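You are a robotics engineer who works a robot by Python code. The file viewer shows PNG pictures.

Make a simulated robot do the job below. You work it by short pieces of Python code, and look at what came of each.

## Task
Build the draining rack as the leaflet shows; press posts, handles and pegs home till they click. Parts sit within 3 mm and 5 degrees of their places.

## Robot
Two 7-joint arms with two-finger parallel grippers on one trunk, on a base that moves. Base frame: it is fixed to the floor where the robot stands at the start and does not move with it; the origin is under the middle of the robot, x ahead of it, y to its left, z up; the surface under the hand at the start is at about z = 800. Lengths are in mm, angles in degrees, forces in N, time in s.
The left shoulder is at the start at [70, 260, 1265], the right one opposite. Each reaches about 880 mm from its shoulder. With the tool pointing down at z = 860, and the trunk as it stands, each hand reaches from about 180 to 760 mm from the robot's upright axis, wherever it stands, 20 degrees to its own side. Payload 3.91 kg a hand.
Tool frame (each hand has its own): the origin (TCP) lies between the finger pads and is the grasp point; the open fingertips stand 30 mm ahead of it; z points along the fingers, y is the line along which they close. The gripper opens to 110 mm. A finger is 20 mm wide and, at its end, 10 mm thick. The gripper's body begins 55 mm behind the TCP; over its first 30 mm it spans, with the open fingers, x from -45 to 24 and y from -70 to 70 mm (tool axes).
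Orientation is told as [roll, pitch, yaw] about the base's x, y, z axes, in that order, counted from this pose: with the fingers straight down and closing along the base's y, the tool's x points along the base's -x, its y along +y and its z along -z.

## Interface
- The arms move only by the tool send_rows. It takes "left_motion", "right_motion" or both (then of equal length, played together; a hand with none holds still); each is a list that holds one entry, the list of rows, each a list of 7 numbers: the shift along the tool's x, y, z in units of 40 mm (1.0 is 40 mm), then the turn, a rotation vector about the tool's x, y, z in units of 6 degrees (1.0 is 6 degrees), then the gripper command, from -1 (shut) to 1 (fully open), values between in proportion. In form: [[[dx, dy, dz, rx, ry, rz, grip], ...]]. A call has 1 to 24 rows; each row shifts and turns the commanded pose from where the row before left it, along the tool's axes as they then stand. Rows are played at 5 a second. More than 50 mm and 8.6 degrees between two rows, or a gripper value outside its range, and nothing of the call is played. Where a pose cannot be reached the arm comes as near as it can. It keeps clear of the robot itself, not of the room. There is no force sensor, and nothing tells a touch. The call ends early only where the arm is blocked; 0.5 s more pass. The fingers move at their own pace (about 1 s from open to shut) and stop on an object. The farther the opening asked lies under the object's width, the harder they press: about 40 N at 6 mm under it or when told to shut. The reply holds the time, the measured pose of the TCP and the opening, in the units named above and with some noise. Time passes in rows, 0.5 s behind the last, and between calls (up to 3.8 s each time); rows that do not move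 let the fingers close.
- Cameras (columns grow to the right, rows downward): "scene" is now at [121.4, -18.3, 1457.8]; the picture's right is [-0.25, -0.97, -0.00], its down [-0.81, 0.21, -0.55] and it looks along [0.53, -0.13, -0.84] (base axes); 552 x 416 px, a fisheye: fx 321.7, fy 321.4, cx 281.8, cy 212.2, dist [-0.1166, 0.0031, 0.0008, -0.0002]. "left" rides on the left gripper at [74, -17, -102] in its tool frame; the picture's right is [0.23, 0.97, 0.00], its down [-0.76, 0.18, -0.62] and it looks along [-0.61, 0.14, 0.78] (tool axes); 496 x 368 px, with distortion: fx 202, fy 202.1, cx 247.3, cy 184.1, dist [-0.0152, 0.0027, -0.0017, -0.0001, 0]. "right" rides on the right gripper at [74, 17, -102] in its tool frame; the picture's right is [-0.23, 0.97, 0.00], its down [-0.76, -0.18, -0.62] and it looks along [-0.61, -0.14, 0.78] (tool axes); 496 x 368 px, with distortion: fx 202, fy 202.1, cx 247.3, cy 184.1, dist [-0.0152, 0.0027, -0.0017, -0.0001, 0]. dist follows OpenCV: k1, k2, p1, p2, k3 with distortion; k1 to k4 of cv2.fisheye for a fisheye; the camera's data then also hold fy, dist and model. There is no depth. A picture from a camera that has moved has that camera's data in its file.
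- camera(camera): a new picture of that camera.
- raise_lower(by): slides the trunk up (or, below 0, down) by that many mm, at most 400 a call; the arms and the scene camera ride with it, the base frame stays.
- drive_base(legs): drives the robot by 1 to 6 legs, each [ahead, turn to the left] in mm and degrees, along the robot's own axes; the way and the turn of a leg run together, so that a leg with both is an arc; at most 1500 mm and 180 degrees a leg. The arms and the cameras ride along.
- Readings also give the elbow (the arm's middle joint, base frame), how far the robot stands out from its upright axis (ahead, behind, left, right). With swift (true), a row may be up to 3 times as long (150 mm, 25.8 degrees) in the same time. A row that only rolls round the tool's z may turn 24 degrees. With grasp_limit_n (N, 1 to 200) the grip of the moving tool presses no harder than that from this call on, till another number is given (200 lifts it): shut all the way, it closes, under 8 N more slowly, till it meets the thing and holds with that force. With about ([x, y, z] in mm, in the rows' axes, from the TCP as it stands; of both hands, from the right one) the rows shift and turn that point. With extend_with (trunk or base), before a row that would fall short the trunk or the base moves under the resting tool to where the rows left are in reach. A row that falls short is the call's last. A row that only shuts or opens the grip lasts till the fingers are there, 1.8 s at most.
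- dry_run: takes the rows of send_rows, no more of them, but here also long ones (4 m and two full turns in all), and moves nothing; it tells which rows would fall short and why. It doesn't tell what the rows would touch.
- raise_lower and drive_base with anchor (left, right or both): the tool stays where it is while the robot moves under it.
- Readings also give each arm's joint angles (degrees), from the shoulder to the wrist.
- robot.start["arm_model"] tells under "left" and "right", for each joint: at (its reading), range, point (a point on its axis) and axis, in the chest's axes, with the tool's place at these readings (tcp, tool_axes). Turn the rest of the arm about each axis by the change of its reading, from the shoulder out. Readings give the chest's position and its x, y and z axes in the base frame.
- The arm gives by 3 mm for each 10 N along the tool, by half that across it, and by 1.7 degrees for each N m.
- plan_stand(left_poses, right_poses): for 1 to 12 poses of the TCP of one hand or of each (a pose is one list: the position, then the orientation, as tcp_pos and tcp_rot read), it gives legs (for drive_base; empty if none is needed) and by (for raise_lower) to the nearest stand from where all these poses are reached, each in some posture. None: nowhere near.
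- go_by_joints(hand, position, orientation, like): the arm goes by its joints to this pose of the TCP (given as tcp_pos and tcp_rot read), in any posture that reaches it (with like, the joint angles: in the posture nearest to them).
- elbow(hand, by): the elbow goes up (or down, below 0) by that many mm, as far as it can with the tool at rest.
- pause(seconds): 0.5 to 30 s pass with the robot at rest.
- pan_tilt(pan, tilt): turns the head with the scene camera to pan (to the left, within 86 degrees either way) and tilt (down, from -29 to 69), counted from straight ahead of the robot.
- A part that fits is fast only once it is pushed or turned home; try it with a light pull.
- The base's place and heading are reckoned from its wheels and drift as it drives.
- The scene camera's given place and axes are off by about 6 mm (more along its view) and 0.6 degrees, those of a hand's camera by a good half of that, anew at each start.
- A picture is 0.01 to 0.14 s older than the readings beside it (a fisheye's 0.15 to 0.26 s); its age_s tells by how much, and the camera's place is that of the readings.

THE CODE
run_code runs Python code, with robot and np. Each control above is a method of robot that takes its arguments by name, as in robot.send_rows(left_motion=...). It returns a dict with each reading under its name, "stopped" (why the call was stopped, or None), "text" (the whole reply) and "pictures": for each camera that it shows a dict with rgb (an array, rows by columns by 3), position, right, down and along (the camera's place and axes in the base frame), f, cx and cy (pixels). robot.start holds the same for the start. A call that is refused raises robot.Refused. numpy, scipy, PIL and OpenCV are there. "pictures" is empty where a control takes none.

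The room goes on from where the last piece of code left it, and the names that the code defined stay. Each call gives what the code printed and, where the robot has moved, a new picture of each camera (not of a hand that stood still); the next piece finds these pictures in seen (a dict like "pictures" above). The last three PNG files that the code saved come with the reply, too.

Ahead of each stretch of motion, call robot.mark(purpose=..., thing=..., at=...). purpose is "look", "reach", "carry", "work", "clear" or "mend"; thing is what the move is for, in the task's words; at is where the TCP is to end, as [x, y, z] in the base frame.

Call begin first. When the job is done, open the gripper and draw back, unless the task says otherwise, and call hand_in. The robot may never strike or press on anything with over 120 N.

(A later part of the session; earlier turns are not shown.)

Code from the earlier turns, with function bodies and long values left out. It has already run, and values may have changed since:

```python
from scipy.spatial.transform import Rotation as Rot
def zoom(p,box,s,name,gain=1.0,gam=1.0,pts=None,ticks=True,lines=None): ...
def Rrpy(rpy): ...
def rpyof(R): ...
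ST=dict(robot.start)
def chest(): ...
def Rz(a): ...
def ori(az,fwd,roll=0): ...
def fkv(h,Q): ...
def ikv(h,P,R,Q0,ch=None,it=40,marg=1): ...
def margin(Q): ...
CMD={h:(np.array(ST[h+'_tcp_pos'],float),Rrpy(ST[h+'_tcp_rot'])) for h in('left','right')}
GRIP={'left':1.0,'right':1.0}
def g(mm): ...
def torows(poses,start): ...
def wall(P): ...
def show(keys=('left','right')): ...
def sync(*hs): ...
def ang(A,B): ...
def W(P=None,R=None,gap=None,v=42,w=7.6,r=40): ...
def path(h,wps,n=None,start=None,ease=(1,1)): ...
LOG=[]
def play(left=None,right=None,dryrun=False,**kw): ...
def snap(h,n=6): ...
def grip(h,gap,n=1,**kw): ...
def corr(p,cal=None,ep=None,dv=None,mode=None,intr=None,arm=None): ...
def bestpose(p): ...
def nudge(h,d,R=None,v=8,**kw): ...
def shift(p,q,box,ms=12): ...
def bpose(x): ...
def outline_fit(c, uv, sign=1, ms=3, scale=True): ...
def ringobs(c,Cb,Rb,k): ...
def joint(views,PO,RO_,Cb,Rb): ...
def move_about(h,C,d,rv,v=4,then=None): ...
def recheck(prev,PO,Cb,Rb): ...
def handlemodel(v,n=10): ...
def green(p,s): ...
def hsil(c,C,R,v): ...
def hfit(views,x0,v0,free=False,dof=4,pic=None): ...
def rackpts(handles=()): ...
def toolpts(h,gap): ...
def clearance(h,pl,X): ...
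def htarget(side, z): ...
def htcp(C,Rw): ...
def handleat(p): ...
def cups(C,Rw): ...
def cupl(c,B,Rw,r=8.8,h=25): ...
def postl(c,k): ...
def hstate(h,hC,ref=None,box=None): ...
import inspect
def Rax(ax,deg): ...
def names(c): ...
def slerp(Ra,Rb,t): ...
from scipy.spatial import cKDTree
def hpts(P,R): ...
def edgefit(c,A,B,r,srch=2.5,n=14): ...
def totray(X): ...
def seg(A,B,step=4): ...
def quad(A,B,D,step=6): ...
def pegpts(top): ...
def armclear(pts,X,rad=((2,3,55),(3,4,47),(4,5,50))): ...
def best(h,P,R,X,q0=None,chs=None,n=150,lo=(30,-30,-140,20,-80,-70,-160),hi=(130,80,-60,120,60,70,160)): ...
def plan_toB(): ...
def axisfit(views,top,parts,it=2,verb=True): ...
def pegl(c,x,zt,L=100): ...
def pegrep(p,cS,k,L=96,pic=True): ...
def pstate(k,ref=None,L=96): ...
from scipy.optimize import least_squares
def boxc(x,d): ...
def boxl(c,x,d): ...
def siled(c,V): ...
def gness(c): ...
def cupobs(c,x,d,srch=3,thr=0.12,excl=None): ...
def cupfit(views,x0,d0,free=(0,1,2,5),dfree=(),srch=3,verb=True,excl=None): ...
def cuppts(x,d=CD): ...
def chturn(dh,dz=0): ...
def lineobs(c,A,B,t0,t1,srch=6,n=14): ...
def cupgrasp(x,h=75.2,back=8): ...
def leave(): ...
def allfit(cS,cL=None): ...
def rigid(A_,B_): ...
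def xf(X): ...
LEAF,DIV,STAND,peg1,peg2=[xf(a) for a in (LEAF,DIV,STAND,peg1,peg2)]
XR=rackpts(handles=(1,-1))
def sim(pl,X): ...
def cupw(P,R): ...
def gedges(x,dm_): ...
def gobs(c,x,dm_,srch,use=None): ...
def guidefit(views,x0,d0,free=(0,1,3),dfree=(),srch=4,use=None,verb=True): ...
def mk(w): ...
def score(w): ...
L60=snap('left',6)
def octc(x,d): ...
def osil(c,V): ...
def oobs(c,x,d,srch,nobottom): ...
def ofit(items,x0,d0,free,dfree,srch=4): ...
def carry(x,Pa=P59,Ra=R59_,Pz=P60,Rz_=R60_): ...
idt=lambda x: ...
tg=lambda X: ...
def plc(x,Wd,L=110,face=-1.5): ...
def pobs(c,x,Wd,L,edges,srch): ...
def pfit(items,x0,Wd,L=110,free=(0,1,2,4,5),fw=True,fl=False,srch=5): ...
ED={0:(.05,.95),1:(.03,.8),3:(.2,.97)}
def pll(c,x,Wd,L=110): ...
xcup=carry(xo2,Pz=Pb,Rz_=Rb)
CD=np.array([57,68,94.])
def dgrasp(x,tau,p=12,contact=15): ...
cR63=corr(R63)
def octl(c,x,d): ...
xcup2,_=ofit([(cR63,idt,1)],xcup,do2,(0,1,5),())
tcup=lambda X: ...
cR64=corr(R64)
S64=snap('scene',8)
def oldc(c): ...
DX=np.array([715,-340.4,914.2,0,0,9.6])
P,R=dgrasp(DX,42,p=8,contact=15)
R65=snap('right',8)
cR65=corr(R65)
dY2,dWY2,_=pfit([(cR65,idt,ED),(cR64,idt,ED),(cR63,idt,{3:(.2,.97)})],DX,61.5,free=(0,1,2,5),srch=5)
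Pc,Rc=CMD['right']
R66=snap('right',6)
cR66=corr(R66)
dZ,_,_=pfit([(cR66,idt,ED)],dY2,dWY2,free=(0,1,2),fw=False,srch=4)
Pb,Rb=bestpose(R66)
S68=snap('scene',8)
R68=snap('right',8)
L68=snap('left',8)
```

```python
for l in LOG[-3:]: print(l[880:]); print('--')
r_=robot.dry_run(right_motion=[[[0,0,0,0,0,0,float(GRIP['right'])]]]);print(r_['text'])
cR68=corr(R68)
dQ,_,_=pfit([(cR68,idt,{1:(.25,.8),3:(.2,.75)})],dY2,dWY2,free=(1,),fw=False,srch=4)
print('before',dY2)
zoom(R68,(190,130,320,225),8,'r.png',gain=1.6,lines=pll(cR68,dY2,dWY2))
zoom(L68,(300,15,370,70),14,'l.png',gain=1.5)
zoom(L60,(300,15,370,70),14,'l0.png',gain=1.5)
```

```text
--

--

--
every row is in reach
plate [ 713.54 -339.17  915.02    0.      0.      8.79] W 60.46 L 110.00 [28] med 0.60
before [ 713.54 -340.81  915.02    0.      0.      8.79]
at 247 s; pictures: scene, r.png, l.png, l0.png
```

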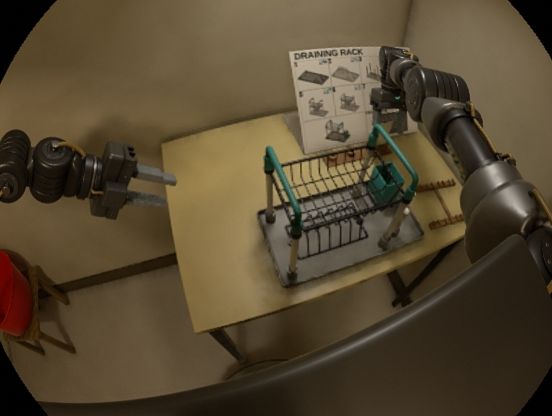

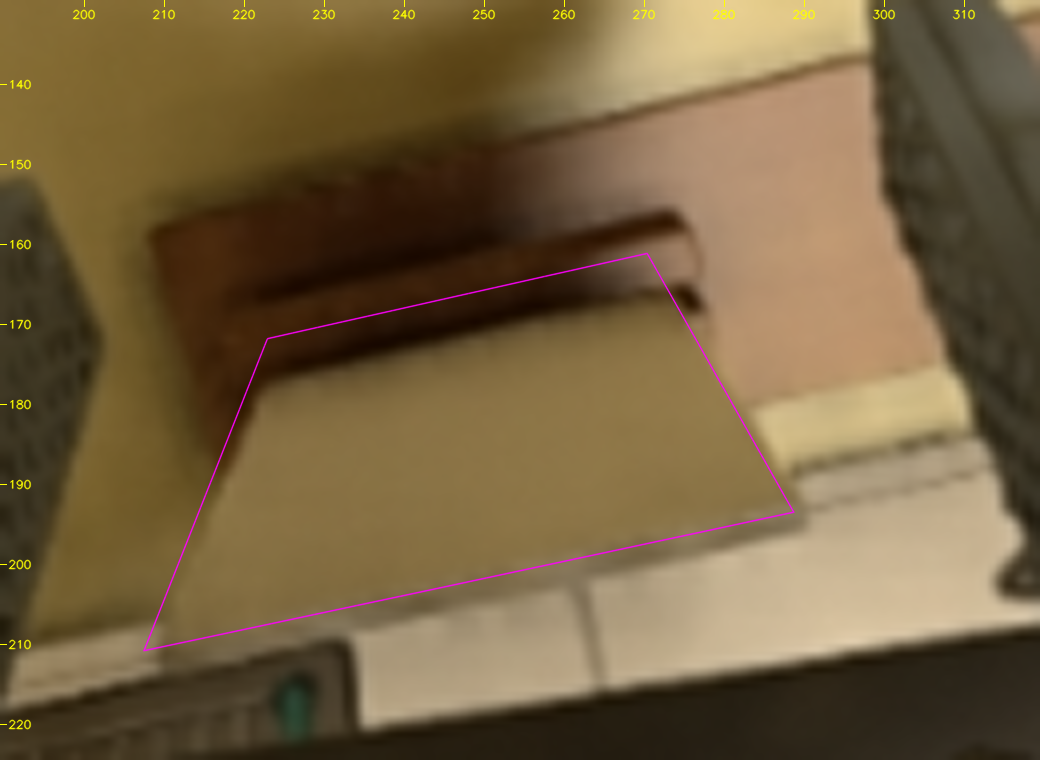

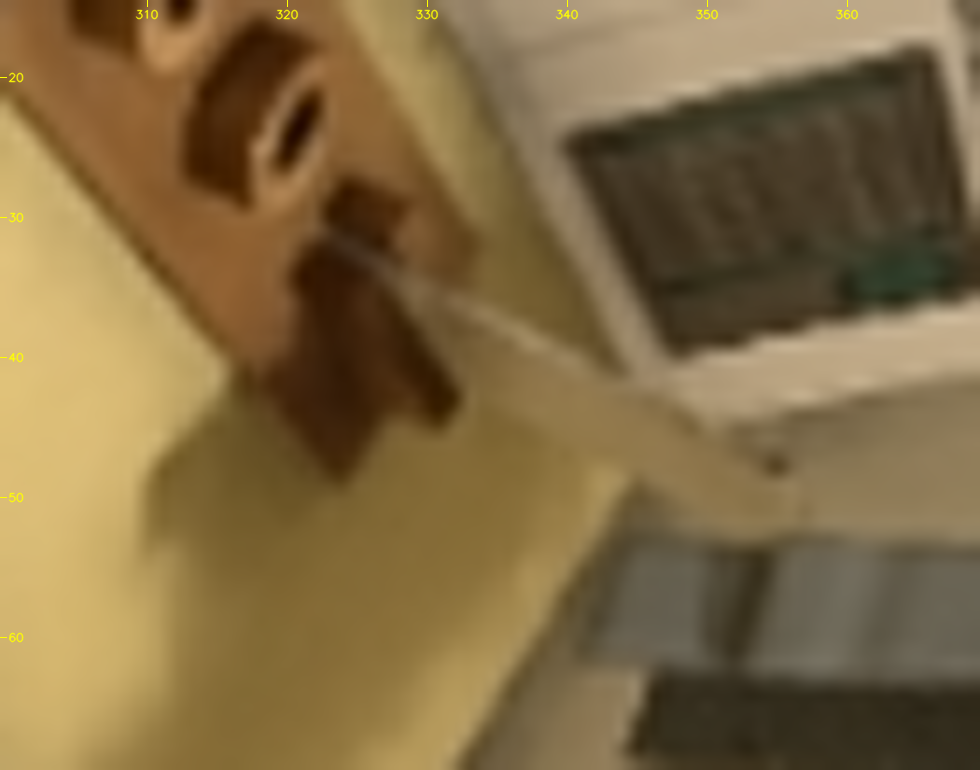

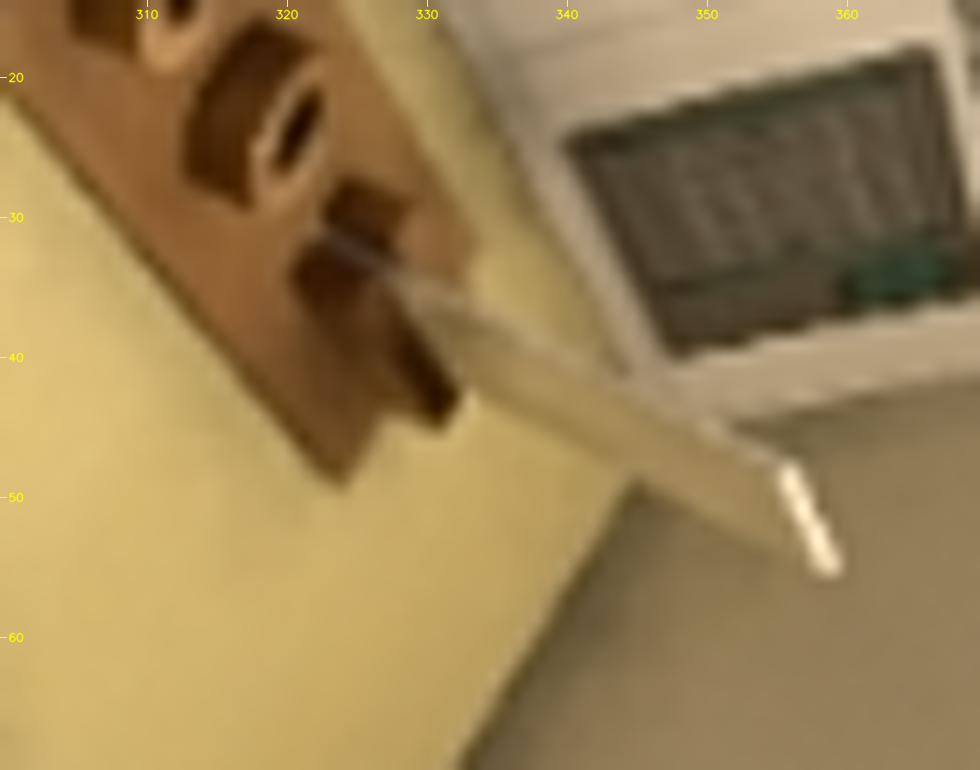

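```python
sync('right'); Pc,Rc=CMD['right']; print(Pc,rpyof(Rc))
q0=np.array(ST['right_joint angles'],float)
DIV=np.vstack([quad(*plc(dY2,dWY2,face=f_)[[0,1,3]],4) for f_ in (-1.5,1.5)])
X1=np.vstack([XR,LEAF,peg1,peg2,STAND,DIV,cuppts(xcup,CD)])
def fkw(q):
    cp,cR_=chest();p,r,pts,ax=fkv('right',np.array(q,float)[None]);return cp+cR_@p[0],cR_@r[0],pts[0]@cR_.T+cp
print(fkw(q0)[0])
def jsim(qa,qb,n=12,verb=True):
    o=[]
    for t_ in np.linspace(0,1,n):
        p,r,pts=fkw(qa+t_*(qb-qa));c_2=clearance('right',[(p,r,g(75))],X1)[0];a=armclear(pts,X1);w_=min(wall(a_) for a_ in pts[2:])
        o.append((min(c_2),min(a),w_))
        if verb: print('  ',p.round(),np.round(rpyof(r)),c_2,a,'elbow',pts[3].round(),round(w_))
    return np.min(o,0)
Pgr,Rgr_=dgrasp(np.r_[713.8,-340.6,914.8,0,0,9.3],42,p=8,contact=15)
qpre=np.array([82,76,-100,96,-33,-17,104.])
for lift,back,pitch in ((45,0,19),(70,10,10),(100,10,10)):
    Pa=Pc+[-back,0,lift];Ra=Rrpy([5,pitch,10]);qa,e,pts=ikv('right',Pa,Ra,(q0+[0,0,0,15,0,0,0])[None],chest());qa=qa[0]
    for up_ in (0,40):
        Pz=Pgr-Rgr_[:,2]*62+[0,0,up_];qb=ikv('right',Pz,Rgr_,qpre[None],chest())[0][0]
        print(lift,back,pitch,up_,qa.round(),e.round(1),'start elbow',pts[0,3].round(),armclear(pts[0],X1),'->',jsim(qa,qb,verb=False))
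jsim(qa,qb)
```

```text
[ 688.2 -339.8  927.3] [ 5.4 19.3 10.1]
[ 687.44 -340.61  928.81]
45 0 19 0 [  67.   27.   17.   23.  -25. -114.   -2.] [0.] start elbow [ 453. -280. 1165.] [70, 78, 126] -> [ 33.    70.   151.86]
45 0 19 40 [  67.   27.   17.   23.  -25. -114.   -2.] [0.] start elbow [ 453. -280. 1165.] [70, 78, 126] -> [ 33.    70.   148.85]
70 10 10 0 [  74.   32.   31.   10.  -73. -114.   40.] [0.] start elbow [ 449. -317. 1204.] [117, 128, 175] -> [ 42.   108.   129.94]
70 10 10 40 [  74.   32.   31.   10.  -73. -114.   40.] [0.] start elbow [ 449. -317. 1204.] [117, 128, 175] -> [ 55.   117.   126.84]
100 10 10 0 [  81.   23.  -18.    4.   74. -114.  -94.] [0.] start elbow [ 477. -231. 1236.] [133, 126, 166] -> [ 42. 108. 147.]
100 10 10 40 [  81.   23.  -18.    4.   74. -114.  -94.] [0.] start elbow [ 477. -231. 1236.] [133, 126, 166] -> [ 74.   126.   145.35]
   [ 678. -340. 1027.] [ 5. 10. 10.] (82, 133) [133, 126, 166] elbow [ 477. -231. 1236.] 233
   [ 702. -425. 1079.] [-15.   6.  -0.] (123, 157) [138, 146, 202] elbow [ 472. -259. 1240.] 193
   [ 726. -493. 1145.] [-32.  -5.  -6.] (174, 170) [144, 155, 233] elbow [ 464. -287. 1243.] 162
   [ 752. -537. 1216.] [-47. -19.  -6.] (185, 199) [152, 166, 255] elbow [ 455. -315. 1246.] 147
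   [ 779. -552. 1281.] [-62. -33.   3.] (212, 237) [163, 179, 269] elbow [ 443. -342. 1249.] 145
   [ 806. -540. 1329.] [-76. -44.  20.] (237, 250) [175, 193, 274] elbow [ 428. -369. 1251.] 156
   [ 831. -508. 1346.] [-88. -49.  41.] (246, 247) [189, 209, 270] elbow [ 411. -394. 1253.] 173
   [ 846. -464. 1328.] [-92. -52.  57.] (225, 226) [204, 226, 259] elbow [ 392. -419. 1254.] 193
   [ 844. -420. 1275.] [-84. -56.  64.] (173, 191) [219, 237, 242] elbow [ 371. -442. 1255.] 195
   [ 816. -384. 1194.] [-61. -59.  55.] (110, 173) [234, 227, 202] elbow [ 347. -463. 1255.] 178
   [ 757. -360. 1100.] [-26. -56.  30.] (111, 142) [250, 207, 158] elbow [ 321. -483. 1255.] 162
   [ 665. -349. 1010.] [  0. -42.   9.] (74, 87) [265, 187, 128] elbow [ 293. -501. 1254.] 149
at 247 s; pictures: none, as the robot has not moved
```

```python
def ik3(P,R,q3,qs):
    q=np.array(qs,float);q[2]=q3;idx=[0,1,3,4,5,6]
    def res(v):
        qq=q.copy();qq[idx]=v;p,r,_=fkw(qq);return np.r_[p-P,200*Rot.from_matrix(r@R.T).as_rotvec()]
    s_=least_squares(res,q[idx],method='lm');q[idx]=s_.x;return q,np.linalg.norm(s_.fun)
def swing(P,R,verb=False,q3s=np.arange(10,-101,-10)):
    q=np.array([60,27,10,45,0,-80,-20.]);o=[]
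    for q3 in q3s:
        q,e=ik3(P,R,q3,q);pts=fkw(q)[2];a=min(armclear(pts,X1));m=float(margin(q[None])[0])
        o.append((m,a,-e))
        if verb: print('   ',q.round(),'m%.0f'%m,'elbow',pts[3].round(),a,round(min(wall(a_) for a_ in pts[2:])))
    return np.min(o,0).round(),q.round()
for x_,z_,tau in ((690,975,0),(690,975,10),(690,975,20),(720,975,10),(720,975,20),(750,975,20),(750,975,30),(700,1030,20),(730,1030,20),(730,1030,30),(700,1060,30),(680,1060,42)):
    P=np.array([x_,-343,z_*1.]);R=ori(9.3,tau,0)
    print(x_,z_,tau,swing(P,R),clearance('right',[(P,R,g(75))],X1))
```

```text
690 975 0 (array([-81., -23., -22.]), array([  72.,   32., -100.,    8.,  111., -196., -106.])) [(32, 115)]
690 975 10 (array([-85., -25.,  -9.]), array([  72.,   33., -100.,    8.,  120., -200., -104.])) [(33, 110)]
690 975 20 (array([-82., -23.,  -0.]), array([  71.,   38., -100.,   21.,  132., -197.,  -95.])) [(34, 101)]
720 975 10 (array([-82., -29., -34.]), array([  72.,   33., -100.,    9.,  123., -197., -102.])) [(28, 112)]
720 975 20 (array([-85., -38., -22.]), array([  71.,   34., -100.,   10.,  133., -200.,  -99.])) [(29, 108)]
750 975 20 (array([-81., -12., -47.]), array([  72.,   33., -100.,   11.,  135., -196.,  -97.])) [(44, 102)]
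750 975 30 (array([-82., -30., -39.]), array([  71.,   34., -100.,   13.,  145., -197.,  -93.])) [(49, 96)]
700 1030 20 (array([-77., -22.,  -0.]), array([  78.,   42., -100.,   31.,  127., -192.,  -92.])) [(84, 119)]
730 1030 20 (array([-85., -22., -17.]), array([  77.,   34., -100.,    9.,  126., -200., -102.])) [(84, 129)]
730 1030 30 (array([-87., -25.,  -7.]), array([  76.,   35., -100.,   10.,  136., -202.,  -98.])) [(86, 121)]
700 1060 30 (array([-67., -20.,  -0.]), array([  81.,   49., -100.,   50.,  136., -182.,  -82.])) [(114, 121)]
680 1060 42 (array([-66.,  -6.,  -0.]), array([  80.,   57., -100.,   72.,  150., -168.,  -76.])) [(117, 105)]
at 247 s; pictures: none, as the robot has not moved
```

```python
def swing2(P,R,verb=False,q3s=np.arange(-100,31,10)):
    q=ikv('right',P,R,qpre[None],chest())[0][0];o=[]
    for q3 in q3s:
        q,e=ik3(P,R,q3,q);pts=fkw(q)[2];a=min(armclear(pts,X1));m=float(margin(q[None])[0])
        o.append((m,a,-e))
        if verb: print('   ',q.round(),'m%.0f'%m,'elbow',pts[3].round(),a,round(min(wall(a_) for a_ in pts[2:])))
    return np.min(o[:12],0).round(),q.round()
for x_,z_,tau in ((690,975,10),(690,975,20),(690,975,30),(690,975,42),(720,975,30),(720,975,42),(700,1030,20),(700,1030,30),(730,1030,30),(730,1030,42),(680,1060,42)):
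    P=np.array([x_,-343,z_*1.]);R=ori(9.3,tau,0)
    print(x_,z_,tau,swing2(P,R),clearance('right',[(P,R,g(75))],X1))
swing2(np.array([690,-343,975.]),ori(9.3,20,0),True)
swing2(Pgr,Rgr_,True)
```

```text
690 975 10 (array([-21.,  85.,  -0.]), array([  65.,   31.,   30.,   27., -108.,  -99.,   69.])) [(33, 110)]
690 975 20 (array([-21.,  68.,  -0.]), array([  57.,   31.,   30.,   45., -116.,  -87.,   77.])) [(34, 101)]
690 975 30 (array([-11.,  83.,  -0.]), array([  46.,   31.,   30.,   65., -106.,  -74.,   71.])) [(33, 92)]
690 975 42 (array([  9., 109.,  -0.]), array([ 33.,  31.,  30.,  81., -87., -60.,  59.])) [(32, 85)]
720 975 30 (array([-3., 69., -0.]), array([ 48.,  30.,  30.,  60., -90., -76.,  54.])) [(31, 103)]
720 975 42 (array([ 12., 100.,  -0.]), array([ 37.,  30.,  30.,  74., -78., -63.,  48.])) [(35, 87)]
700 1030 20 (array([-30.,  92.,  -0.]), array([  70.,   32.,   30.,   29., -128.,  -97.,   88.])) [(84, 119)]
700 1030 30 (array([-22.,  83.,  -0.]), array([  58.,   31.,   30.,   57., -123.,  -80.,   85.])) [(84, 113)]
730 1030 30 (array([-12.,  78.,  -0.]), array([  58.,   31.,   30.,   53., -102.,  -82.,   64.])) [(86, 121)]
730 1030 42 (array([ 2., 91., -0.]), array([ 46.,  31.,  30.,  71., -90., -67.,  57.])) [(90, 117)]
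680 1060 42 (array([-12., 122.,  -0.]), array([  47.,   33.,   30.,   82., -118.,  -63.,   87.])) [(117, 105)]
    [  91.   60. -100.   73.  -62.   -3.  107.] m22 elbow [ 381. -432. 1262.] 138 204
    [ 85.  60. -90.  72. -66.  -6. 104.] m18 elbow [ 380. -432. 1247.] 138 203
    [ 80.  60. -80.  71. -70. -10. 101.] m14 elbow [ 379. -432. 1232.] 138 204
    [ 75.  59. -70.  70. -73. -13.  98.] m11 elbow [ 378. -430. 1217.] 138 206
    [ 70.  58. -60.  68. -77. -18.  96.] m7 elbow [ 378. -426. 1202.] 138 210
    [ 65.  56. -50.  67. -81. -22.  93.] m3 elbow [ 379. -421. 1186.] 138 214
    [ 61.  54. -40.  65. -85. -28.  90.] m-1 elbow [ 380. -414. 1171.] 138 208
    [ 58.  52. -30.  63. -88. -34.  88.] m-4 elbow [ 383. -405. 1156.] 138 200
    [ 55.  48. -20.  61. -92. -40.  85.] m-8 elbow [ 386. -394. 1141.] 122 193
    [ 54.  45. -10.  59. -96. -48.  83.] m-12 elbow [ 390. -380. 1128.] 105 186
    [  53.   41.    0.   57. -101.  -57.   80.] m-17 elbow [ 396. -364. 1118.] 86 179
    [  53.   37.   10.   54. -105.  -66.   78.] m-21 elbow [ 403. -347. 1111.] 68 174
    [  54.   34.   20.   50. -110.  -76.   77.] m-26 elbow [ 412. -330. 1109.] 52 170
    [  57.   31.   30.   45. -116.  -87.   77.] m-32 elbow [ 421. -315. 1114.] 44 168
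    [  76.   68. -100.   84.  -26.  -15.  102.] m47 elbow [ 338. -467. 1217.] 97 175
    [ 69.  68. -90.  84. -29. -16. 100.] m55 elbow [ 332. -469. 1204.] 97 174
    [ 63.  68. -80.  83. -31. -17.  97.] m53 elbow [ 327. -470. 1191.] 97 174
    [ 56.  67. -70.  83. -34. -18.  94.] m50 elbow [ 323. -470. 1177.] 97 175
    [ 50.  66. -60.  82. -37. -20.  91.] m47 elbow [ 318. -468. 1163.] 97 177
    [ 44.  64. -50.  82. -40. -22.  88.] m44 elbow [ 314. -465. 1147.] 97 181
    [ 39.  62. -40.  82. -44. -24.  84.] m40 elbow [ 310. -460. 1129.] 97 186
    [ 35.  59. -30.  81. -47. -26.  80.] m37 elbow [ 307. -453. 1110.] 97 194
    [ 31.  56. -20.  80. -51. -30.  75.] m33 elbow [ 304. -442. 1089.] 97 204
    [ 28.  51. -10.  79. -55. -34.  70.] m29 elbow [ 303. -427. 1066.] 97 201
    [ 27.  46.   0.  78. -59. -39.  63.] m25 elbow [ 303. -407. 1044.] 97 198
    [ 26.  40.  10.  77. -63. -45.  57.] m21 elbow [ 307. -382. 1023.] 97 196
    [ 27.  34.  20.  77. -66. -52.  49.] m18 elbow [ 313. -353. 1005.] 85 195
    [ 29.  28.  30.  76. -68. -59.  40.] m16 elbow [ 322. -319.  991.] 58 198
at 247 s; pictures: none, as the robot has not moved
```

```python
sync('right');Pc,Rc=CMD['right']
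Pso=Pgr-Rgr_[:,2]*42
wps=[W([684,-343,950],slerp(Rc,Rgr_,0.4),74,r=15,w=6),W(Pso,Rgr_,74,w=7)]
pl=path('right',wps)
q=q0[None].copy()
for p,c_2 in zip(pl,clearance('right',pl,X1)):
    q,e,pts=ikv('right',p[0],p[1],q,chest())
    print(p[0].round(), np.round(rpyof(p[1])),c_2,q.round(),e.round(1),'elbow',pts[0,3].round(),armclear(pts[0],X1),round(min(wall(a) for a in pts[0,2:])))
play(right=pl,dryrun=True)
Ppl,Rpl=dgrasp(np.r_[xcup2[:2],1015,0,0,xcup2[5]],42,p=8)
swing2(Ppl,Rpl,True,np.arange(-120,11,20))
```

```text
[ 688. -340.  930.] [ 5. 17. 10.] (16, 58) [[ 73.  29.   8.   3. -25. -97.  -2.]] [0.] elbow [ 459. -288. 1201.] [106, 107, 112] 231
[ 687. -341.  934.] [ 5. 12. 10.] (17, 64) [[ 72.  32.  11.   5. -49. -94.  19.]] [0.] elbow [ 452. -306. 1197.] [108, 116, 130] 207
[ 686. -342.  939.] [4. 6. 9.] (18, 73) [[ 73.  34.   7.   6. -68. -87.  36.]] [0.] elbow [ 448. -318. 1201.] [115, 126, 152] 186
[ 685. -342.  945.] [4. 0. 9.] (17, 82) [[ 79.  35. -30.   3. -83. -51.  53.]] [1.5] elbow [ 456. -308. 1232.] [138, 150, 162] 182
[ 684. -343.  949.] [ 3. -6.  9.] (15, 89) [[ 84.  33. -74.   3. -83.  -7.  61.]] [17.1] elbow [ 467. -279. 1238.] [139, 148, 168] 211
[ 683. -344.  951.] [  3. -13.   9.] (14, 95) [[ 83.  35. -62.   3. -83. -15.  57.]] [31.8] elbow [ 462. -296. 1240.] [144, 155, 174] 188
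[ 682. -344.  952.] [  2. -20.   9.] (15, 97) [[ 82.  37. -60.   3. -81. -13.  54.]] [49.4] elbow [ 458. -305. 1239.] [144, 156, 175] 175
[ 681. -345.  953.] [  1. -27.   9.] (17, 91) [[ 82.  38. -62.   3. -78.  -6.  52.]] [66.3] elbow [ 455. -311. 1234.] [142, 153, 171] 166
[ 679. -346.  954.] [  1. -34.   9.] (20, 85) [[ 80.  40. -55.   3. -76.  -5.  46.]] [82.3] elbow [ 448. -326. 1229.] [142, 154, 168] 146
[ 679. -346.  954.] [  0. -39.   9.] (22, 73) [[ 78.  42. -48.   3. -75.  -5.  40.]] [94.] elbow [ 441. -341. 1222.] [142, 155, 165] 127
[ 678. -346.  955.] [  0. -42.   9.] (23, 67) [[ 76.  43. -43.   3. -74.  -5.  36.]] [99.4] elbow [ 436. -349. 1218.] [142, 155, 164] 117
11 rows: right hand would fall short: row 5, 6, 7, 8, 9, 10 (row 5: the arm would meet the robot's body; short by 4.0 mm and 6.0 degrees; another posture of the arm reaches the last pose; with extend_with the robot looks for a place from which the rows are in reach)
    [ 106.   71. -120.   84.  -61.   47.   23.] m23 elbow [ 321. -482. 1292.] 182 163
    [  93.   72. -100.   82.  -71.   43.   18.] m13 elbow [ 322. -482. 1268.] 182 163
    [ 80.  71. -80.  79. -80.  38.  14.] m4 elbow [ 325. -480. 1244.] 182 165
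    [ 68.  69. -60.  76. -90.  32.  11.] m-6 elbow [ 329. -474. 1218.] 182 170
    [  58.   65.  -40.   72. -100.   23.    8.] m-16 elbow [ 335. -463. 1189.] 182 161
    [  51.   58.  -20.   67. -111.   11.    7.] m-27 elbow [ 347. -443. 1158.] 175 146
    [  50.   50.    0.   61. -125.   -6.    9.] m-41 elbow [ 366. -412. 1132.] 136 129
at 247 s; pictures: scene
```

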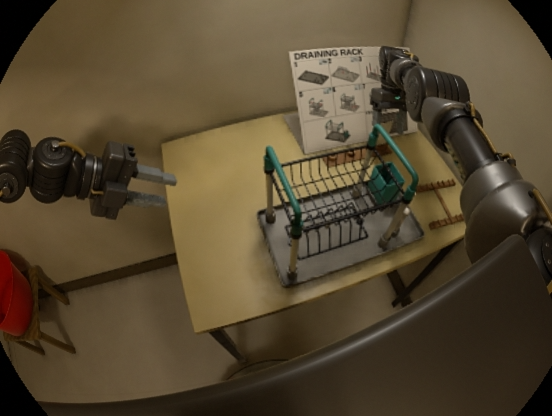

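```python
def jinfo(qa,qb,n=16):
    Ps=[];o=[]
    for t_ in np.linspace(0,1,n):
        p,r,pts=fkw(qa+t_*(qb-qa));Ps.append(p)
        o.append((min(clearance('right',[(p,r,g(75))],X1)[0]),min(armclear(pts,X1)),min(wall(a_) for a_ in pts[2:])))
    Ps=np.array(Ps);d=Ps[-1]-Ps[0];d/=np.linalg.norm(d);v=Ps-Ps[0]
    return np.min(o[1:],0).round(),'dev %.0f'%np.linalg.norm(v-np.outer(v@d,d),axis=1).max(),'len %.0f'%np.linalg.norm(np.diff(Ps,axis=0),axis=1).sum(),'zmin %.0f'%Ps[:,2].min()
for nm,P,R in (('standoff',Pgr-Rgr_[:,2]*62,Rgr_),('in-plane',np.array([680,-345,985.]),ori(-10,40,0)),('in-plane hi',np.array([690,-345,1020.]),ori(-10,35,0))):
    q=ikv('right',P,R,qpre[None],chest())[0][0]
    print(nm)
    for q3 in (-100,-80,-60,-40,-20,0,20,35):
        q,e=ik3(P,R,q3,q)
        print('  ',q.round(),'m%.0f'%margin(q[None])[0],jinfo(q0,q))
```

```text
standoff
   [  82.   75. -100.   96.  -32.  -18.  105.] m47 (array([ 12., 106., 135.]), 'dev 312', 'len 816', 'zmin 929')
   [ 67.  76. -80.  96. -37. -20. 102.] m47 (array([  2., 101., 125.]), 'dev 288', 'len 728', 'zmin 929')
   [ 52.  74. -60.  95. -42. -22.  99.] m42 (array([  1.,  96., 117.]), 'dev 263', 'len 643', 'zmin 929')
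   [ 38.  71. -40.  95. -48. -24.  95.] m36 (array([  1.,  88., 115.]), 'dev 239', 'len 560', 'zmin 929')
   [ 28.  65. -20.  94. -56. -28.  89.] m28 (array([  1.,  77., 123.]), 'dev 208', 'len 469', 'zmin 927')
   [ 23.  54.   0.  92. -68. -36.  81.] m16 (array([  0.,  61., 150.]), 'dev 160', 'len 355', 'zmin 919')
   [ 25.  40.  20.  89. -82. -49.  71.] m2 (array([  0.,  36., 177.]), 'dev 99', 'len 240', 'zmin 914')
   [ 31.  30.  35.  86. -94. -61.  63.] m-10 (array([  2.,  12., 180.]), 'dev 72', 'len 198', 'zmin 918')
in-plane
   [  87.   69. -100.   96.  -48.  -31.  130.] m36 (array([ 15.,  83., 162.]), 'dev 224', 'len 760', 'zmin 929')
   [ 73.  69. -80.  95. -53. -34. 126.] m31 (array([  6.,  83., 154.]), 'dev 216', 'len 665', 'zmin 929')
   [ 59.  67. -60.  94. -58. -37. 122.] m26 (array([  1.,  83., 149.]), 'dev 205', 'len 571', 'zmin 929')
   [ 47.  64. -40.  93. -64. -41. 117.] m20 (array([  0.,  83., 151.]), 'dev 187', 'len 477', 'zmin 929')
   [ 38.  57. -20.  92. -72. -48. 110.] m12 (array([  0.,  76., 163.]), 'dev 160', 'len 377', 'zmin 929')
   [ 33.  47.   0.  90. -81. -57. 101.] m3 (array([  1.,  55., 190.]), 'dev 118', 'len 269', 'zmin 927')
   [ 33.  33.  20.  88. -91. -70.  90.] m-7 (array([  1.,  22., 212.]), 'dev 77', 'len 183', 'zmin 925')
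   [ 37.  24.  35.  86. -96. -82.  79.] m-12 (array([  0., -13., 218.]), 'dev 74', 'len 174', 'zmin 927')
in-plane hi
   [  94.   66. -100.   91.  -58.  -24.  132.] m26 (array([ 18., 109., 170.]), 'dev 191', 'len 757', 'zmin 929')
   [ 81.  66. -80.  90. -65. -28. 128.] m19 (array([  9., 104., 164.]), 'dev 189', 'len 658', 'zmin 929')
   [ 68.  64. -60.  88. -71. -32. 124.] m13 (array([  1., 100., 160.]), 'dev 181', 'len 559', 'zmin 929')
   [ 57.  60. -40.  87. -78. -38. 119.] m6 (array([  1.,  95., 165.]), 'dev 166', 'len 459', 'zmin 929')
   [ 49.  54. -20.  85. -87. -47. 114.] m-3 (array([  0.,  85., 180.]), 'dev 140', 'len 356', 'zmin 929')
   [ 45.  44.   0.  81. -99. -59. 109.] m-15 (array([  1.,  65., 196.]), 'dev 103', 'len 256', 'zmin 929')
   [  48.   32.   20.   75. -116.  -76.  107.] m-32 (array([  2.,  32., 206.]), 'dev 73', 'len 191', 'zmin 929')
   [  54.   25.   35.   66. -137.  -92.  114.] m-53 (array([  1.,   6., 196.]), 'dev 71', 'len 182', 'zmin 929')
at 247 s; pictures: none, as the robot has not moved
```

```python
def ikplane(P,q6,q5,qs,q3=5):
    q=np.array(qs,float);q[2]=q3;q[4]=q5;q[5]=q6;idx=[0,1,3,6]
    def res(v):
        qq=q.copy();qq[idx]=v;p,r,_=fkw(qq);return np.r_[p-P,100*(r[:,1]@(Rz(9.5)@[1,0,0]))]
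    s_=least_squares(res,q[idx],bounds=([-60,-20,4,-170],[165,140,140,170]));q[idx]=s_.x;return q,np.linalg.norm(s_.fun)
off=Pc-fkw(q0)[0]
q=q0.copy();q[3]=8;keys=[]
for P,q6,q5 in (((686,-340,940),-97,-2),((690,-341,955),-90,-4),((697,-342,962),-82,-8),((703,-342,963),-74,-14),((706,-342,962),-66,-22),((706,-342,960),-58,-34),((703,-342,956),-50,-48)):
    q,e=ikplane(np.array(P,float),q6,q5,q);p,r,pts=fkw(q);keys.append((p+off,r))
    print(q.round(),round(e,1),np.round(rpyof(r)),clearance('right',[(p,r,g(75))],X1),armclear(pts,X1),'elbow',pts[3].round())
```

```text
[ 74.  27.   5.   4.  -2. -97. -24.] 12.0 [ 5. 17. 11.] [(11, 65)] [103, 98, 108] elbow [ 464. -272. 1202.]
[ 75.  27.   5.   4.  -4. -90. -21.] 37.6 [ 2.  9. 10.] [(1, 71)] [109, 106, 112] elbow [ 464. -274. 1207.]
[ 75.  28.   5.   4.  -8. -82. -18.] 58.5 [-0.  2.  9.] [(18, 61)] [110, 109, 113] elbow [ 463. -279. 1208.]
[ 74.  29.   5.   4. -14. -74. -13.] 74.9 [-2. -5. 10.] [(30, 49)] [108, 109, 114] elbow [ 461. -285. 1204.]
[ 73.  31.   5.   4. -22. -66.  -7.] 87.8 [ -1. -13.  10.] [(14, 43)] [106, 111, 118] elbow [ 456. -296. 1198.]
[ 71.  33.   5.   4. -34. -58.   3.] 92.1 [  3. -19.   9.] [(7, 46)] [106, 116, 128] elbow [ 448. -313. 1193.]
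[ 69.  37.   5.   4. -48. -50.  14.] 83.5 [ 11. -24.   5.] [(12, 45)] [111, 122, 128] elbow [ 438. -335. 1188.]
at 247 s; pictures: none, as the robot has not moved
```

```python
cp_,cR_=chest()
def fkb(Q):
    p,r,pts,ax=fkv('right',np.array(Q,float));return p@cR_.T+cp_,cR_@r,pts@cR_.T+cp_
for q4 in (3,8,13,18,25,35): 
    q=q0.copy();q[3]=q4;pts=fkw(q)[2];print(q4,round(np.linalg.norm(pts[4]-pts[0]),1),end=' | ')
print()
trX=cKDTree(X1);F_,B_=toolpts('right',75);TP_=np.vstack([F_[::3],B_[::9]])
def segeval(qa,qb,n=12):
    Q=qa+np.linspace(0,1,n)[:,None]*(qb-qa);p,r,pts=fkb(Q)
    ct=trX.query((np.einsum('nij,kj->nki',r,TP_)+p[:,None]).reshape(-1,3),distance_upper_bound=80)[0].reshape(n,-1).min(1)
    s=np.linspace(0,1,10)[None,:,None]
    ca=np.minimum(trX.query((pts[:,2,None]*(1-s)+pts[:,3,None]*s).reshape(-1,3))[0].reshape(n,-1).min(1)-55,trX.query((pts[:,3,None]*(1-s)+pts[:,4,None]*s).reshape(-1,3))[0].reshape(n,-1).min(1)-50)
    ww=min(min(wall(a) for a in pts[i,3:]) for i in range(n))
    return np.minimum(ct,80),ca,ww,np.linalg.norm(np.diff(p,axis=0),axis=1).sum(),p
Pso=Pgr-Rgr_[:,2]*62
qe=ikv('right',Pso,Rgr_,qpre[None],chest())[0][0];qe,_=ik3(Pso,Rgr_,-90,qe);print(qe)
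def cost(qm):
    c1,a1,w1,l1,p1=segeval(q0,qm);c2,a2,w2,l2,p2=segeval(qm,qe)
    need=np.minimum(14+5*np.arange(12),35)
    pen=np.maximum(need-c1,0).sum()+np.maximum(32-c2,0).sum()+np.maximum(55-a1,0).sum()+np.maximum(55-a2,0).sum()+max(0,130-min(w1,w2))+3*max(0,12-float(margin(qm[None])[0]))
    return l1+l2+15*pen+0.3*(np.abs(qm-q0).sum()+np.abs(qe-qm).sum())
bestq=None
rs=np.random.RandomState(3)
for st in ([70,35,-10,40,-20,-90,0],[90,30,-60,40,-40,-60,60],[60,35,0,60,-40,-80,30],[85,40,-50,60,-50,-70,60]):
    qm=np.array(st,float);c0=cost(qm);sg=8
    for i in range(420):
        q2=qm+rs.randn(7)*sg*(rs.rand(7)<0.6);c2_=cost(q2)
        if c2_<c0:qm,c0=q2,c2_
        if i%105==104: sg*=0.55
    print(qm.round(),round(c0))
    if bestq is None or c0<bestq[0]: bestq=(c0,qm)
qm=bestq[1];jsim(q0,qm,8);print();jsim(qm,qe,10)
```

```text
3 647.5 | 8 649.1 | 13 649.6 | 18 648.9 | 25 646.1 | 35 638.3 | 
[ 74.25  75.67 -90.    96.11 -34.38 -19.08 103.55]
[  68.   31.  -54.   28.  -46. -100.  -19.] 533
[  65.   38.  -52.   44.  -52. -103.   -3.] 543
[  56.   48.  -52.   64.  -40. -102.   11.] 586
[ 84.  54. -81.  77. -71. -75.  67.] 791
   [ 687. -341.  929.] [ 5. 19. 10.] (16, 56) [96, 91, 104] elbow [ 464. -269. 1195.] 231
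   [ 692. -367.  939.] [-3. 21. 15.] (24, 63) [92, 92, 104] elbow [ 463. -269. 1191.] 232
   [ 697. -388.  951.] [-10.  25.  20.] (31, 59) [87, 91, 103] elbow [ 462. -269. 1186.] 233
   [ 702. -404.  963.] [-17.  30.  25.] (38, 56) [82, 87, 100] elbow [ 461. -269. 1181.] 239
   [ 706. -415.  974.] [-24.  36.  30.] (49, 53) [76, 83, 96] elbow [ 459. -269. 1175.] 248
   [ 710. -421.  983.] [-29.  44.  35.] (61, 51) [70, 77, 92] elbow [ 457. -270. 1169.] 259
   [ 713. -423.  989.] [-33.  53.  41.] (71, 51) [64, 69, 89] elbow [ 455. -271. 1162.] 271
   [ 715. -423.  993.] [-35.  63.  47.] (77, 47) [58, 59, 87] elbow [ 452. -273. 1155.] 283

   [ 715. -423.  993.] [-35.  63.  47.] (77, 47) [58, 59, 87] elbow [ 452. -273. 1155.] 283
   [ 744. -440. 1006.] [-52.  47.  35.] (73, 48) [77, 83, 104] elbow [ 445. -303. 1163.] 263
   [ 767. -449. 1017.] [-59.  30.  34.] (81, 66) [98, 106, 122] elbow [ 435. -332. 1171.] 247
   [ 784. -450. 1026.] [-61.  14.  36.] (77, 85) [120, 126, 136] elbow [ 422. -361. 1180.] 236
   [ 792. -445. 1029.] [-61.  -1.  39.] (60, 82) [144, 142, 134] elbow [ 407. -388. 1189.] 229
   [ 790. -433. 1026.] [-57. -14.  41.] (52, 87) [167, 153, 128] elbow [ 389. -413. 1197.] 221
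   [ 776. -417. 1017.] [-50. -27.  41.] (55, 82) [190, 157, 121] elbow [ 369. -437. 1206.] 200
   [ 751. -397. 1003.] [-39. -37.  36.] (55, 83) [213, 159, 114] elbow [ 347. -460. 1215.] 181
   [ 714. -374.  986.] [-21. -42.  25.] (31, 97) [234, 162, 110] elbow [ 322. -480. 1223.] 165
   [ 665. -349.  970.] [  0. -42.   9.] (42, 81) [254, 162, 108] elbow [ 296. -498. 1231.] 151
at 247 s; pictures: none, as the robot has not moved
```

```python
def ikplane(P,q6,q5,qs,q3=5):
    q=np.array(qs,float);q[2]=q3;q[4]=q5;q[5]=q6;idx=[0,1,3,6];q[3]=max(q[3],35)
    def res(v):
        qq=q.copy();qq[idx]=v;p,r,_=fkw(qq);return np.r_[p-P,100*(r[:,1]@(Rz(9.5)@[1,0,0]))]
    s_=least_squares(res,q[idx],bounds=([-60,-20,14,-170],[165,140,140,170]));q[idx]=s_.x;return q,np.linalg.norm(s_.fun)
q=q0.copy();keys=[]
for P,q6,q5,q3 in (((686,-340,936),-98,-3,5),((688,-341,955),-94,-8,3),((696,-342,964),-86,-14,0),((703,-342,966),-78,-22,-4),((706,-342,966),-68,-32,-8),((706,-342,964),-58,-42,-12),((703,-342,960),-48,-50,-16),((695,-343,956),-38,-54,-20)):
    q,e=ikplane(np.array(P,float),q6,q5,q,q3);p,r,pts=fkw(q);keys.append((p+off,r))
    print(q.round(),round(e,1),np.round(rpyof(r)),clearance('right',[(p,r,g(75))],X1),armclear(pts,X1),'elbow',pts[3].round())
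pl=path('right',[W(p,r,74,r=8,w=6,v=20) for p,r in keys])
play(right=pl,dryrun=True)
```

```text
[ 68.  26.   5.  14.  -3. -98. -21.] 25.3 [ 1. 14. 10.] [(3, 61)] [69, 73, 102] elbow [ 458. -267. 1169.]
[ 70.  26.   3.  14.  -8. -94. -15.] 44.4 [-3. 10.  9.] [(1, 64)] [78, 83, 105] elbow [ 459. -269. 1176.]
[ 70.  27.   0.  14. -14. -86.  -9.] 64.1 [-7.  3.  9.] [(21, 52)] [80, 86, 105] elbow [ 459. -272. 1179.]
[ 70.  28.  -4.  14. -22. -78.  -0.] 77.5 [-11.  -3.  10.] [(27, 40)] [81, 87, 105] elbow [ 458. -276. 1178.]
[ 69.  30.  -8.  14. -32. -68.  10.] 90.6 [-11. -10.  11.] [(10, 35)] [83, 91, 110] elbow [ 454. -287. 1177.]
[ 25.  50. -12.  93. -42. -58.  50.] 0.0 [-35. -39.  34.] [(5, 42)] [153, 96, 43] elbow [ 294. -423. 1054.]
[ 29.  54. -16.  90. -50. -48.  66.] 0.0 [-23. -42.  25.] [(6, 57)] [165, 122, 64] elbow [ 299. -439. 1079.]
[ 31.  58. -20.  89. -54. -38.  77.] 0.0 [-11. -42.  17.] [(9, 62)] [180, 142, 84] elbow [ 300. -453. 1101.]
17 rows: every row is in reach
at 247 s; pictures: scene
```

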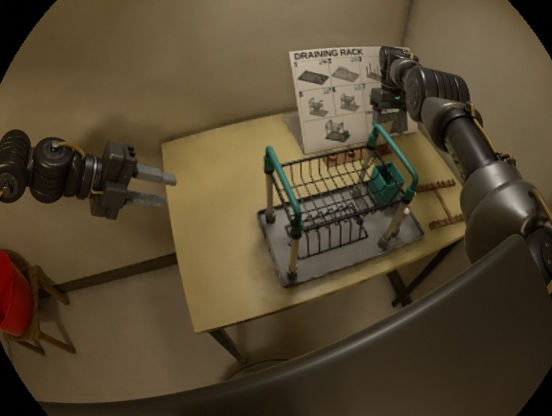

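```python
def camgap(p,r,pts):
    cam=p+r@np.array([80,17,-108.]);a,b_=pts[:,3],pts[:,4];d=b_-a
    t_=np.clip(((cam-a)*d).sum(1)/(d*d).sum(1),0,1);return np.linalg.norm(cam-a-t_[:,None]*d,axis=1)
print('camera to forearm axis now',camgap(*fkb([q0])),'end',camgap(*fkb([qe])),'stall',camgap(*fkb([[84,33,-74,3,-83,-7,61]])),camgap(*fkb([[73,34,7,6,-68,-87,36]])))
cg0=camgap(*fkb([q0]))[0]
def patheval(Qs,n=8):
    Q=np.vstack([Qs[0][None]]+[a+np.linspace(0,1,n+1)[1:,None]*(b_-a) for a,b_ in zip(Qs,Qs[1:])]);p,r,pts=fkb(Q);N=len(Q)
    ct=np.minimum(trX.query((np.einsum('nij,kj->nki',r,TP_)+p[:,None]).reshape(-1,3),distance_upper_bound=60)[0].reshape(N,-1).min(1),60)
    s=np.linspace(0,1,8)[None,:,None]
    ca=np.minimum(trX.query((pts[:,2,None]*(1-s)+pts[:,3,None]*s).reshape(-1,3))[0].reshape(N,-1).min(1)-55,trX.query((pts[:,3,None]*(1-s)+pts[:,4,None]*s).reshape(-1,3))[0].reshape(N,-1).min(1)-50)
    dl=np.linalg.norm(np.diff(p,axis=0),axis=1);rot=np.linalg.norm(Rot.from_matrix(r[1:]@r[:-1].transpose(0,2,1)).as_rotvec(),axis=1).sum()
    need=np.minimum(14+0.25*np.r_[0,np.cumsum(dl)],38)
    pen=np.maximum(need-ct,0).sum()+np.maximum(55-ca,0).sum()+np.maximum(cg0-2-camgap(p,r,pts),0).sum()+3*np.maximum(10-margin(np.array(Qs[1:])),0).sum()
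    return dl.sum()+200*rot+15*pen+0.3*np.abs(np.diff(Qs,axis=0)).sum(),dl.sum(),np.degrees(rot),pen
import time as _t
t0=_t.time();outs=[]
for sts in ([[72,30,-5,45,-10,-70,-5]],[[90,35,-60,30,-55,-40,55]],[[80,30,-20,25,-20,-85,0],[85,50,-75,60,-55,-30,80]],[[70,28,5,45,-5,-85,-15],[55,50,-30,80,-45,-45,60]],[[85,30,-40,8,-50,-60,30],[90,40,-100,35,-70,5,85]]):
    V=np.array(sts,float);c0=patheval([q0,*V,qe])[0];sg=8
    for i in range(900):
        V2=V+rs.randn(*V.shape)*sg*(rs.rand(*V.shape)<0.4);c2_=patheval([q0,*V2,qe])[0]
        if c2_<c0:V,c0=V2,c2_
        if i%225==224: sg*=0.55
    print(V.round().tolist(),np.round(patheval([q0,*V,qe])),round(_t.time()-t0));outs.append((c0,V))
```

```text
camera to forearm axis now [71.57] end [182.33] stall [169.5] [102.2]
[[72.0, 31.0, -14.0, 50.0, -74.0, -101.0, 53.0]] [1330.  531.  130.   12.] 9
[[86.0, 38.0, -63.0, 39.0, -74.0, -56.0, 83.0]] [1287.  484.  108.   17.] 19
[[71.0, 32.0, -13.0, 16.0, -45.0, -99.0, 5.0], [80.0, 49.0, -63.0, 40.0, -68.0, -37.0, 80.0]] [1006.  397.  124.    1.] 35
[[69.0, 34.0, 2.0, 16.0, -34.0, -98.0, -10.0], [44.0, 54.0, -17.0, 65.0, -72.0, -53.0, 61.0]] [964. 412. 106.   0.] 49
[[88.0, 31.0, -13.0, 13.0, -74.0, -97.0, 47.0], [96.0, 42.0, -76.0, 22.0, -73.0, -14.0, 69.0]] [1090.  493.   94.    6.] 60
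at 247 s; pictures: none, as the robot has not moved
```

```python
outs.sort(key=lambda a:a[0])
for c0,V in outs[:2]:
    Qs=[q0,*V,qe]
    for a,b_ in zip(Qs,Qs[1:]): jsim(a,b_,5);print()
    Q=np.vstack([a+np.linspace(0,1,9)[1:,None]*(b_-a) for a,b_ in zip(Qs,Qs[1:])]);p,r,_=fkb(Q)
    dR=Rc@fkw(q0)[1].T
    pl=[(p[i]+off,dR@r[i],g(74)) for i in range(len(Q))]
    print(max(ang(a[1],b_[1]) for a,b_ in zip(pl,pl[1:])))
    try: play(right=pl,dryrun=True)
    except Exception as e: print(e)
```

```text
[ 687. -341.  929.] [ 5. 19. 10.] (16, 56) [96, 91, 104] elbow [ 464. -269. 1195.] 231
   [ 692. -360.  935.] [ 3. 18. 13.] (20, 65) [95, 98, 111] elbow [ 460. -280. 1192.] 221
   [ 695. -379.  941.] [ 1. 17. 16.] (24, 71) [95, 103, 119] elbow [ 456. -291. 1188.] 211
   [ 696. -397.  949.] [-2. 16. 19.] (29, 74) [96, 105, 128] elbow [ 451. -302. 1185.] 201
   [ 696. -415.  956.] [-5. 16. 22.] (36, 78) [97, 107, 138] elbow [ 446. -313. 1182.] 192

   [ 696. -415.  956.] [-5. 16. 22.] (36, 78) [97, 107, 138] elbow [ 446. -313. 1182.] 192
   [ 718. -467.  962.] [-19.   3.  14.] (52, 81) [93, 103, 163] elbow [ 425. -343. 1158.] 161
   [ 731. -488.  972.] [-26.  -9.  13.] (77, 91) [103, 113, 182] elbow [ 400. -372. 1139.] 148
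   [ 726. -480.  972.] [-27. -18.  16.] (69, 87) [123, 135, 180] elbow [ 373. -400. 1126.] 148
   [ 697. -451.  954.] [-24. -21.  19.] (38, 79) [149, 160, 153] elbow [ 345. -427. 1120.] 160

   [ 697. -451.  954.] [-24. -21.  19.] (38, 79) [149, 160, 153] elbow [ 345. -427. 1120.] 160
   [ 729. -423.  997.] [-26. -31.  21.] (43, 99) [175, 180, 145] elbow [ 346. -443. 1155.] 190
   [ 734. -394. 1012.] [-24. -39.  21.] (60, 109) [202, 188, 133] elbow [ 337. -461. 1187.] 182
   [ 713. -368. 1001.] [-15. -43.  18.] (48, 103) [229, 174, 119] elbow [ 320. -479. 1212.] 166
   [ 665. -349.  970.] [  0. -42.   9.] (42, 81) [254, 162, 108] elbow [ 296. -498. 1231.] 151

10.253392416748135
24 rows: every row is in reach
   [ 687. -341.  929.] [ 5. 19. 10.] (16, 56) [96, 91, 104] elbow [ 464. -269. 1195.] 231
   [ 693. -362.  939.] [-1. 19. 12.] (20, 68) [96, 98, 108] elbow [ 462. -276. 1194.] 230
   [ 697. -380.  950.] [-7. 20. 15.] (25, 70) [97, 103, 112] elbow [ 460. -282. 1193.] 227
   [ 698. -397.  961.] [-13.  21.  17.] (31, 70) [97, 105, 118] elbow [ 457. -288. 1191.] 227
   [ 697. -412.  971.] [-19.  23.  20.] (41, 69) [98, 106, 125] elbow [ 455. -295. 1190.] 225

   [ 697. -412.  971.] [-19.  23.  20.] (41, 69) [98, 106, 125] elbow [ 455. -295. 1190.] 225
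   [ 743. -442. 1004.] [-30.   5.  13.] (62, 95) [116, 126, 147] elbow [ 450. -314. 1203.] 207
   [ 775. -452. 1030.] [-33. -11.  11.] (73, 89) [133, 145, 168] elbow [ 443. -335. 1214.] 196
   [ 785. -449. 1038.] [-29. -21.   9.] (62, 92) [149, 163, 185] elbow [ 433. -355. 1224.] 191
   [ 771. -440. 1025.] [-20. -25.   3.] (67, 104) [165, 181, 200] elbow [ 422. -376. 1232.] 186

   [ 771. -440. 1025.] [-20. -25.   3.] (67, 104) [165, 181, 200] elbow [ 422. -376. 1232.] 186
   [ 777. -442. 1032.] [-21. -33.   7.] (64, 112) [184, 201, 196] elbow [ 396. -411. 1228.] 184
   [ 764. -424. 1022.] [-19. -39.  10.] (70, 118) [206, 211, 171] elbow [ 366. -444. 1227.] 194
   [ 727. -391.  999.] [-12. -42.  12.] (52, 107) [230, 187, 138] elbow [ 333. -473. 1228.] 171
   [ 665. -349.  970.] [  0. -42.   9.] (42, 81) [254, 162, 108] elbow [ 296. -498. 1231.] 151

11.47466310708093
24 rows: every row is in reach
at 247 s; pictures: scene
```

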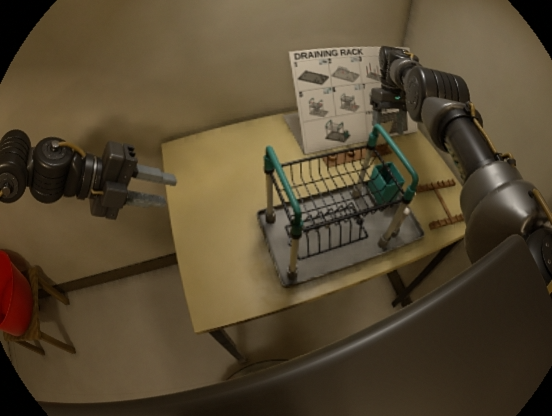

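```python
def torows_(pl):
    return torows(CMD['right'],pl) if torows.__code__.co_argcount==2 else None
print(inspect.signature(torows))
import io,contextlib
def dry(pl):
    b_=io.StringIO()
    with contextlib.redirect_stdout(b_): play(right=pl,dryrun=True)
    return b_.getvalue().strip()[:110]
def mkm(dy,rl,z=972):
    return path('right',[W([694,-340-0.75*dy,955],Rrpy([5+0.45*rl,15,10+0.1*dy]),74,r=25,v=22,w=6),W([702,-340-dy,z+8],Rrpy([5+rl,-15,10+0.08*dy]),74,r=30,v=22,w=6.5),W(Pso,Rgr_,74,v=22,w=6.5)])
for dy,rl in ((30,-10),(30,-20),(45,-15),(45,-25),(60,-20),(60,-28),(80,-22),(80,-30)):
    pl=mkm(dy,rl);print(dy,rl,np.min(clearance('right',pl[2:],X1),0),[c[0] for c in clearance('right',pl[:3],X1)],dry(pl))
```

```text
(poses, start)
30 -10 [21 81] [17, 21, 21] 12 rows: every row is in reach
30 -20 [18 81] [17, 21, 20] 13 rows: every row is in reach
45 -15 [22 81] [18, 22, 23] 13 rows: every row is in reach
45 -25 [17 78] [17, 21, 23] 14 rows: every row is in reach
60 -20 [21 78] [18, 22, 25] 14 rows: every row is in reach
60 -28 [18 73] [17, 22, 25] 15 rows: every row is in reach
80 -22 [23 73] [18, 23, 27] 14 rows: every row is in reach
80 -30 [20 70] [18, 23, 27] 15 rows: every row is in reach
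at 247 s; pictures: scene
```

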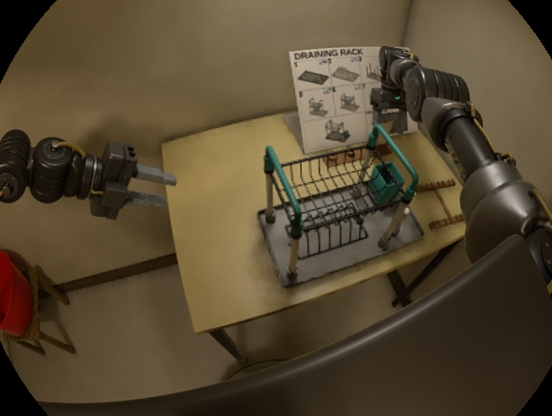

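```python
pl=mkm(60,-20,z=985)
print(dry(pl),clearance('right',pl,X1))
robot.mark(purpose='mend',thing='divider',at=Pso.tolist())
play(right=pl[:5])
e_=np.linalg.norm(np.array(ST['right_tcp_pos'])-CMD['right'][0]);print('error',e_)
show(('right',))
print(dry(pl[5:]))
```

```text
14 rows: every row is in reach [(18, 60), (22, 70), (25, 78), (25, 88), (25, 97), (27, 105), (31, 111), (35, 116), (37, 119), (38, 114), (39, 104), (40, 94), (42, 88), (42, 81)]
right 5 rows; cmd [ 696.9 -390.3  968.6] err [ 0.5 -1.3  1. ] [-0.31  0.15 -0.17] gap 74.6 q [ 72  36   0  16 -75 -89  38] elbow [ 448 -328 1196] wall 296 chest z 1261.1
error 1.7323884754282912
t 248.1 stopped None base [-17.4, 63.4, 12.2] chest [-18.2, 67.7, 1261.1]
  right [697.4, -391.6, 969.6] [-8.3, 4.5, 14.7] gap 74.6 q [71.6, 36.1, 0.4, 16.3, -75.2, -88.9, 37.7] elbow [448.1, -327.8, 1195.7] wall 296
9 rows: right hand would fall short: row 3, 4, 5, 6, 7, 8, 9 (row 3: the arm would meet the robot's body; shor
at 248 s; pictures: scene, right
```

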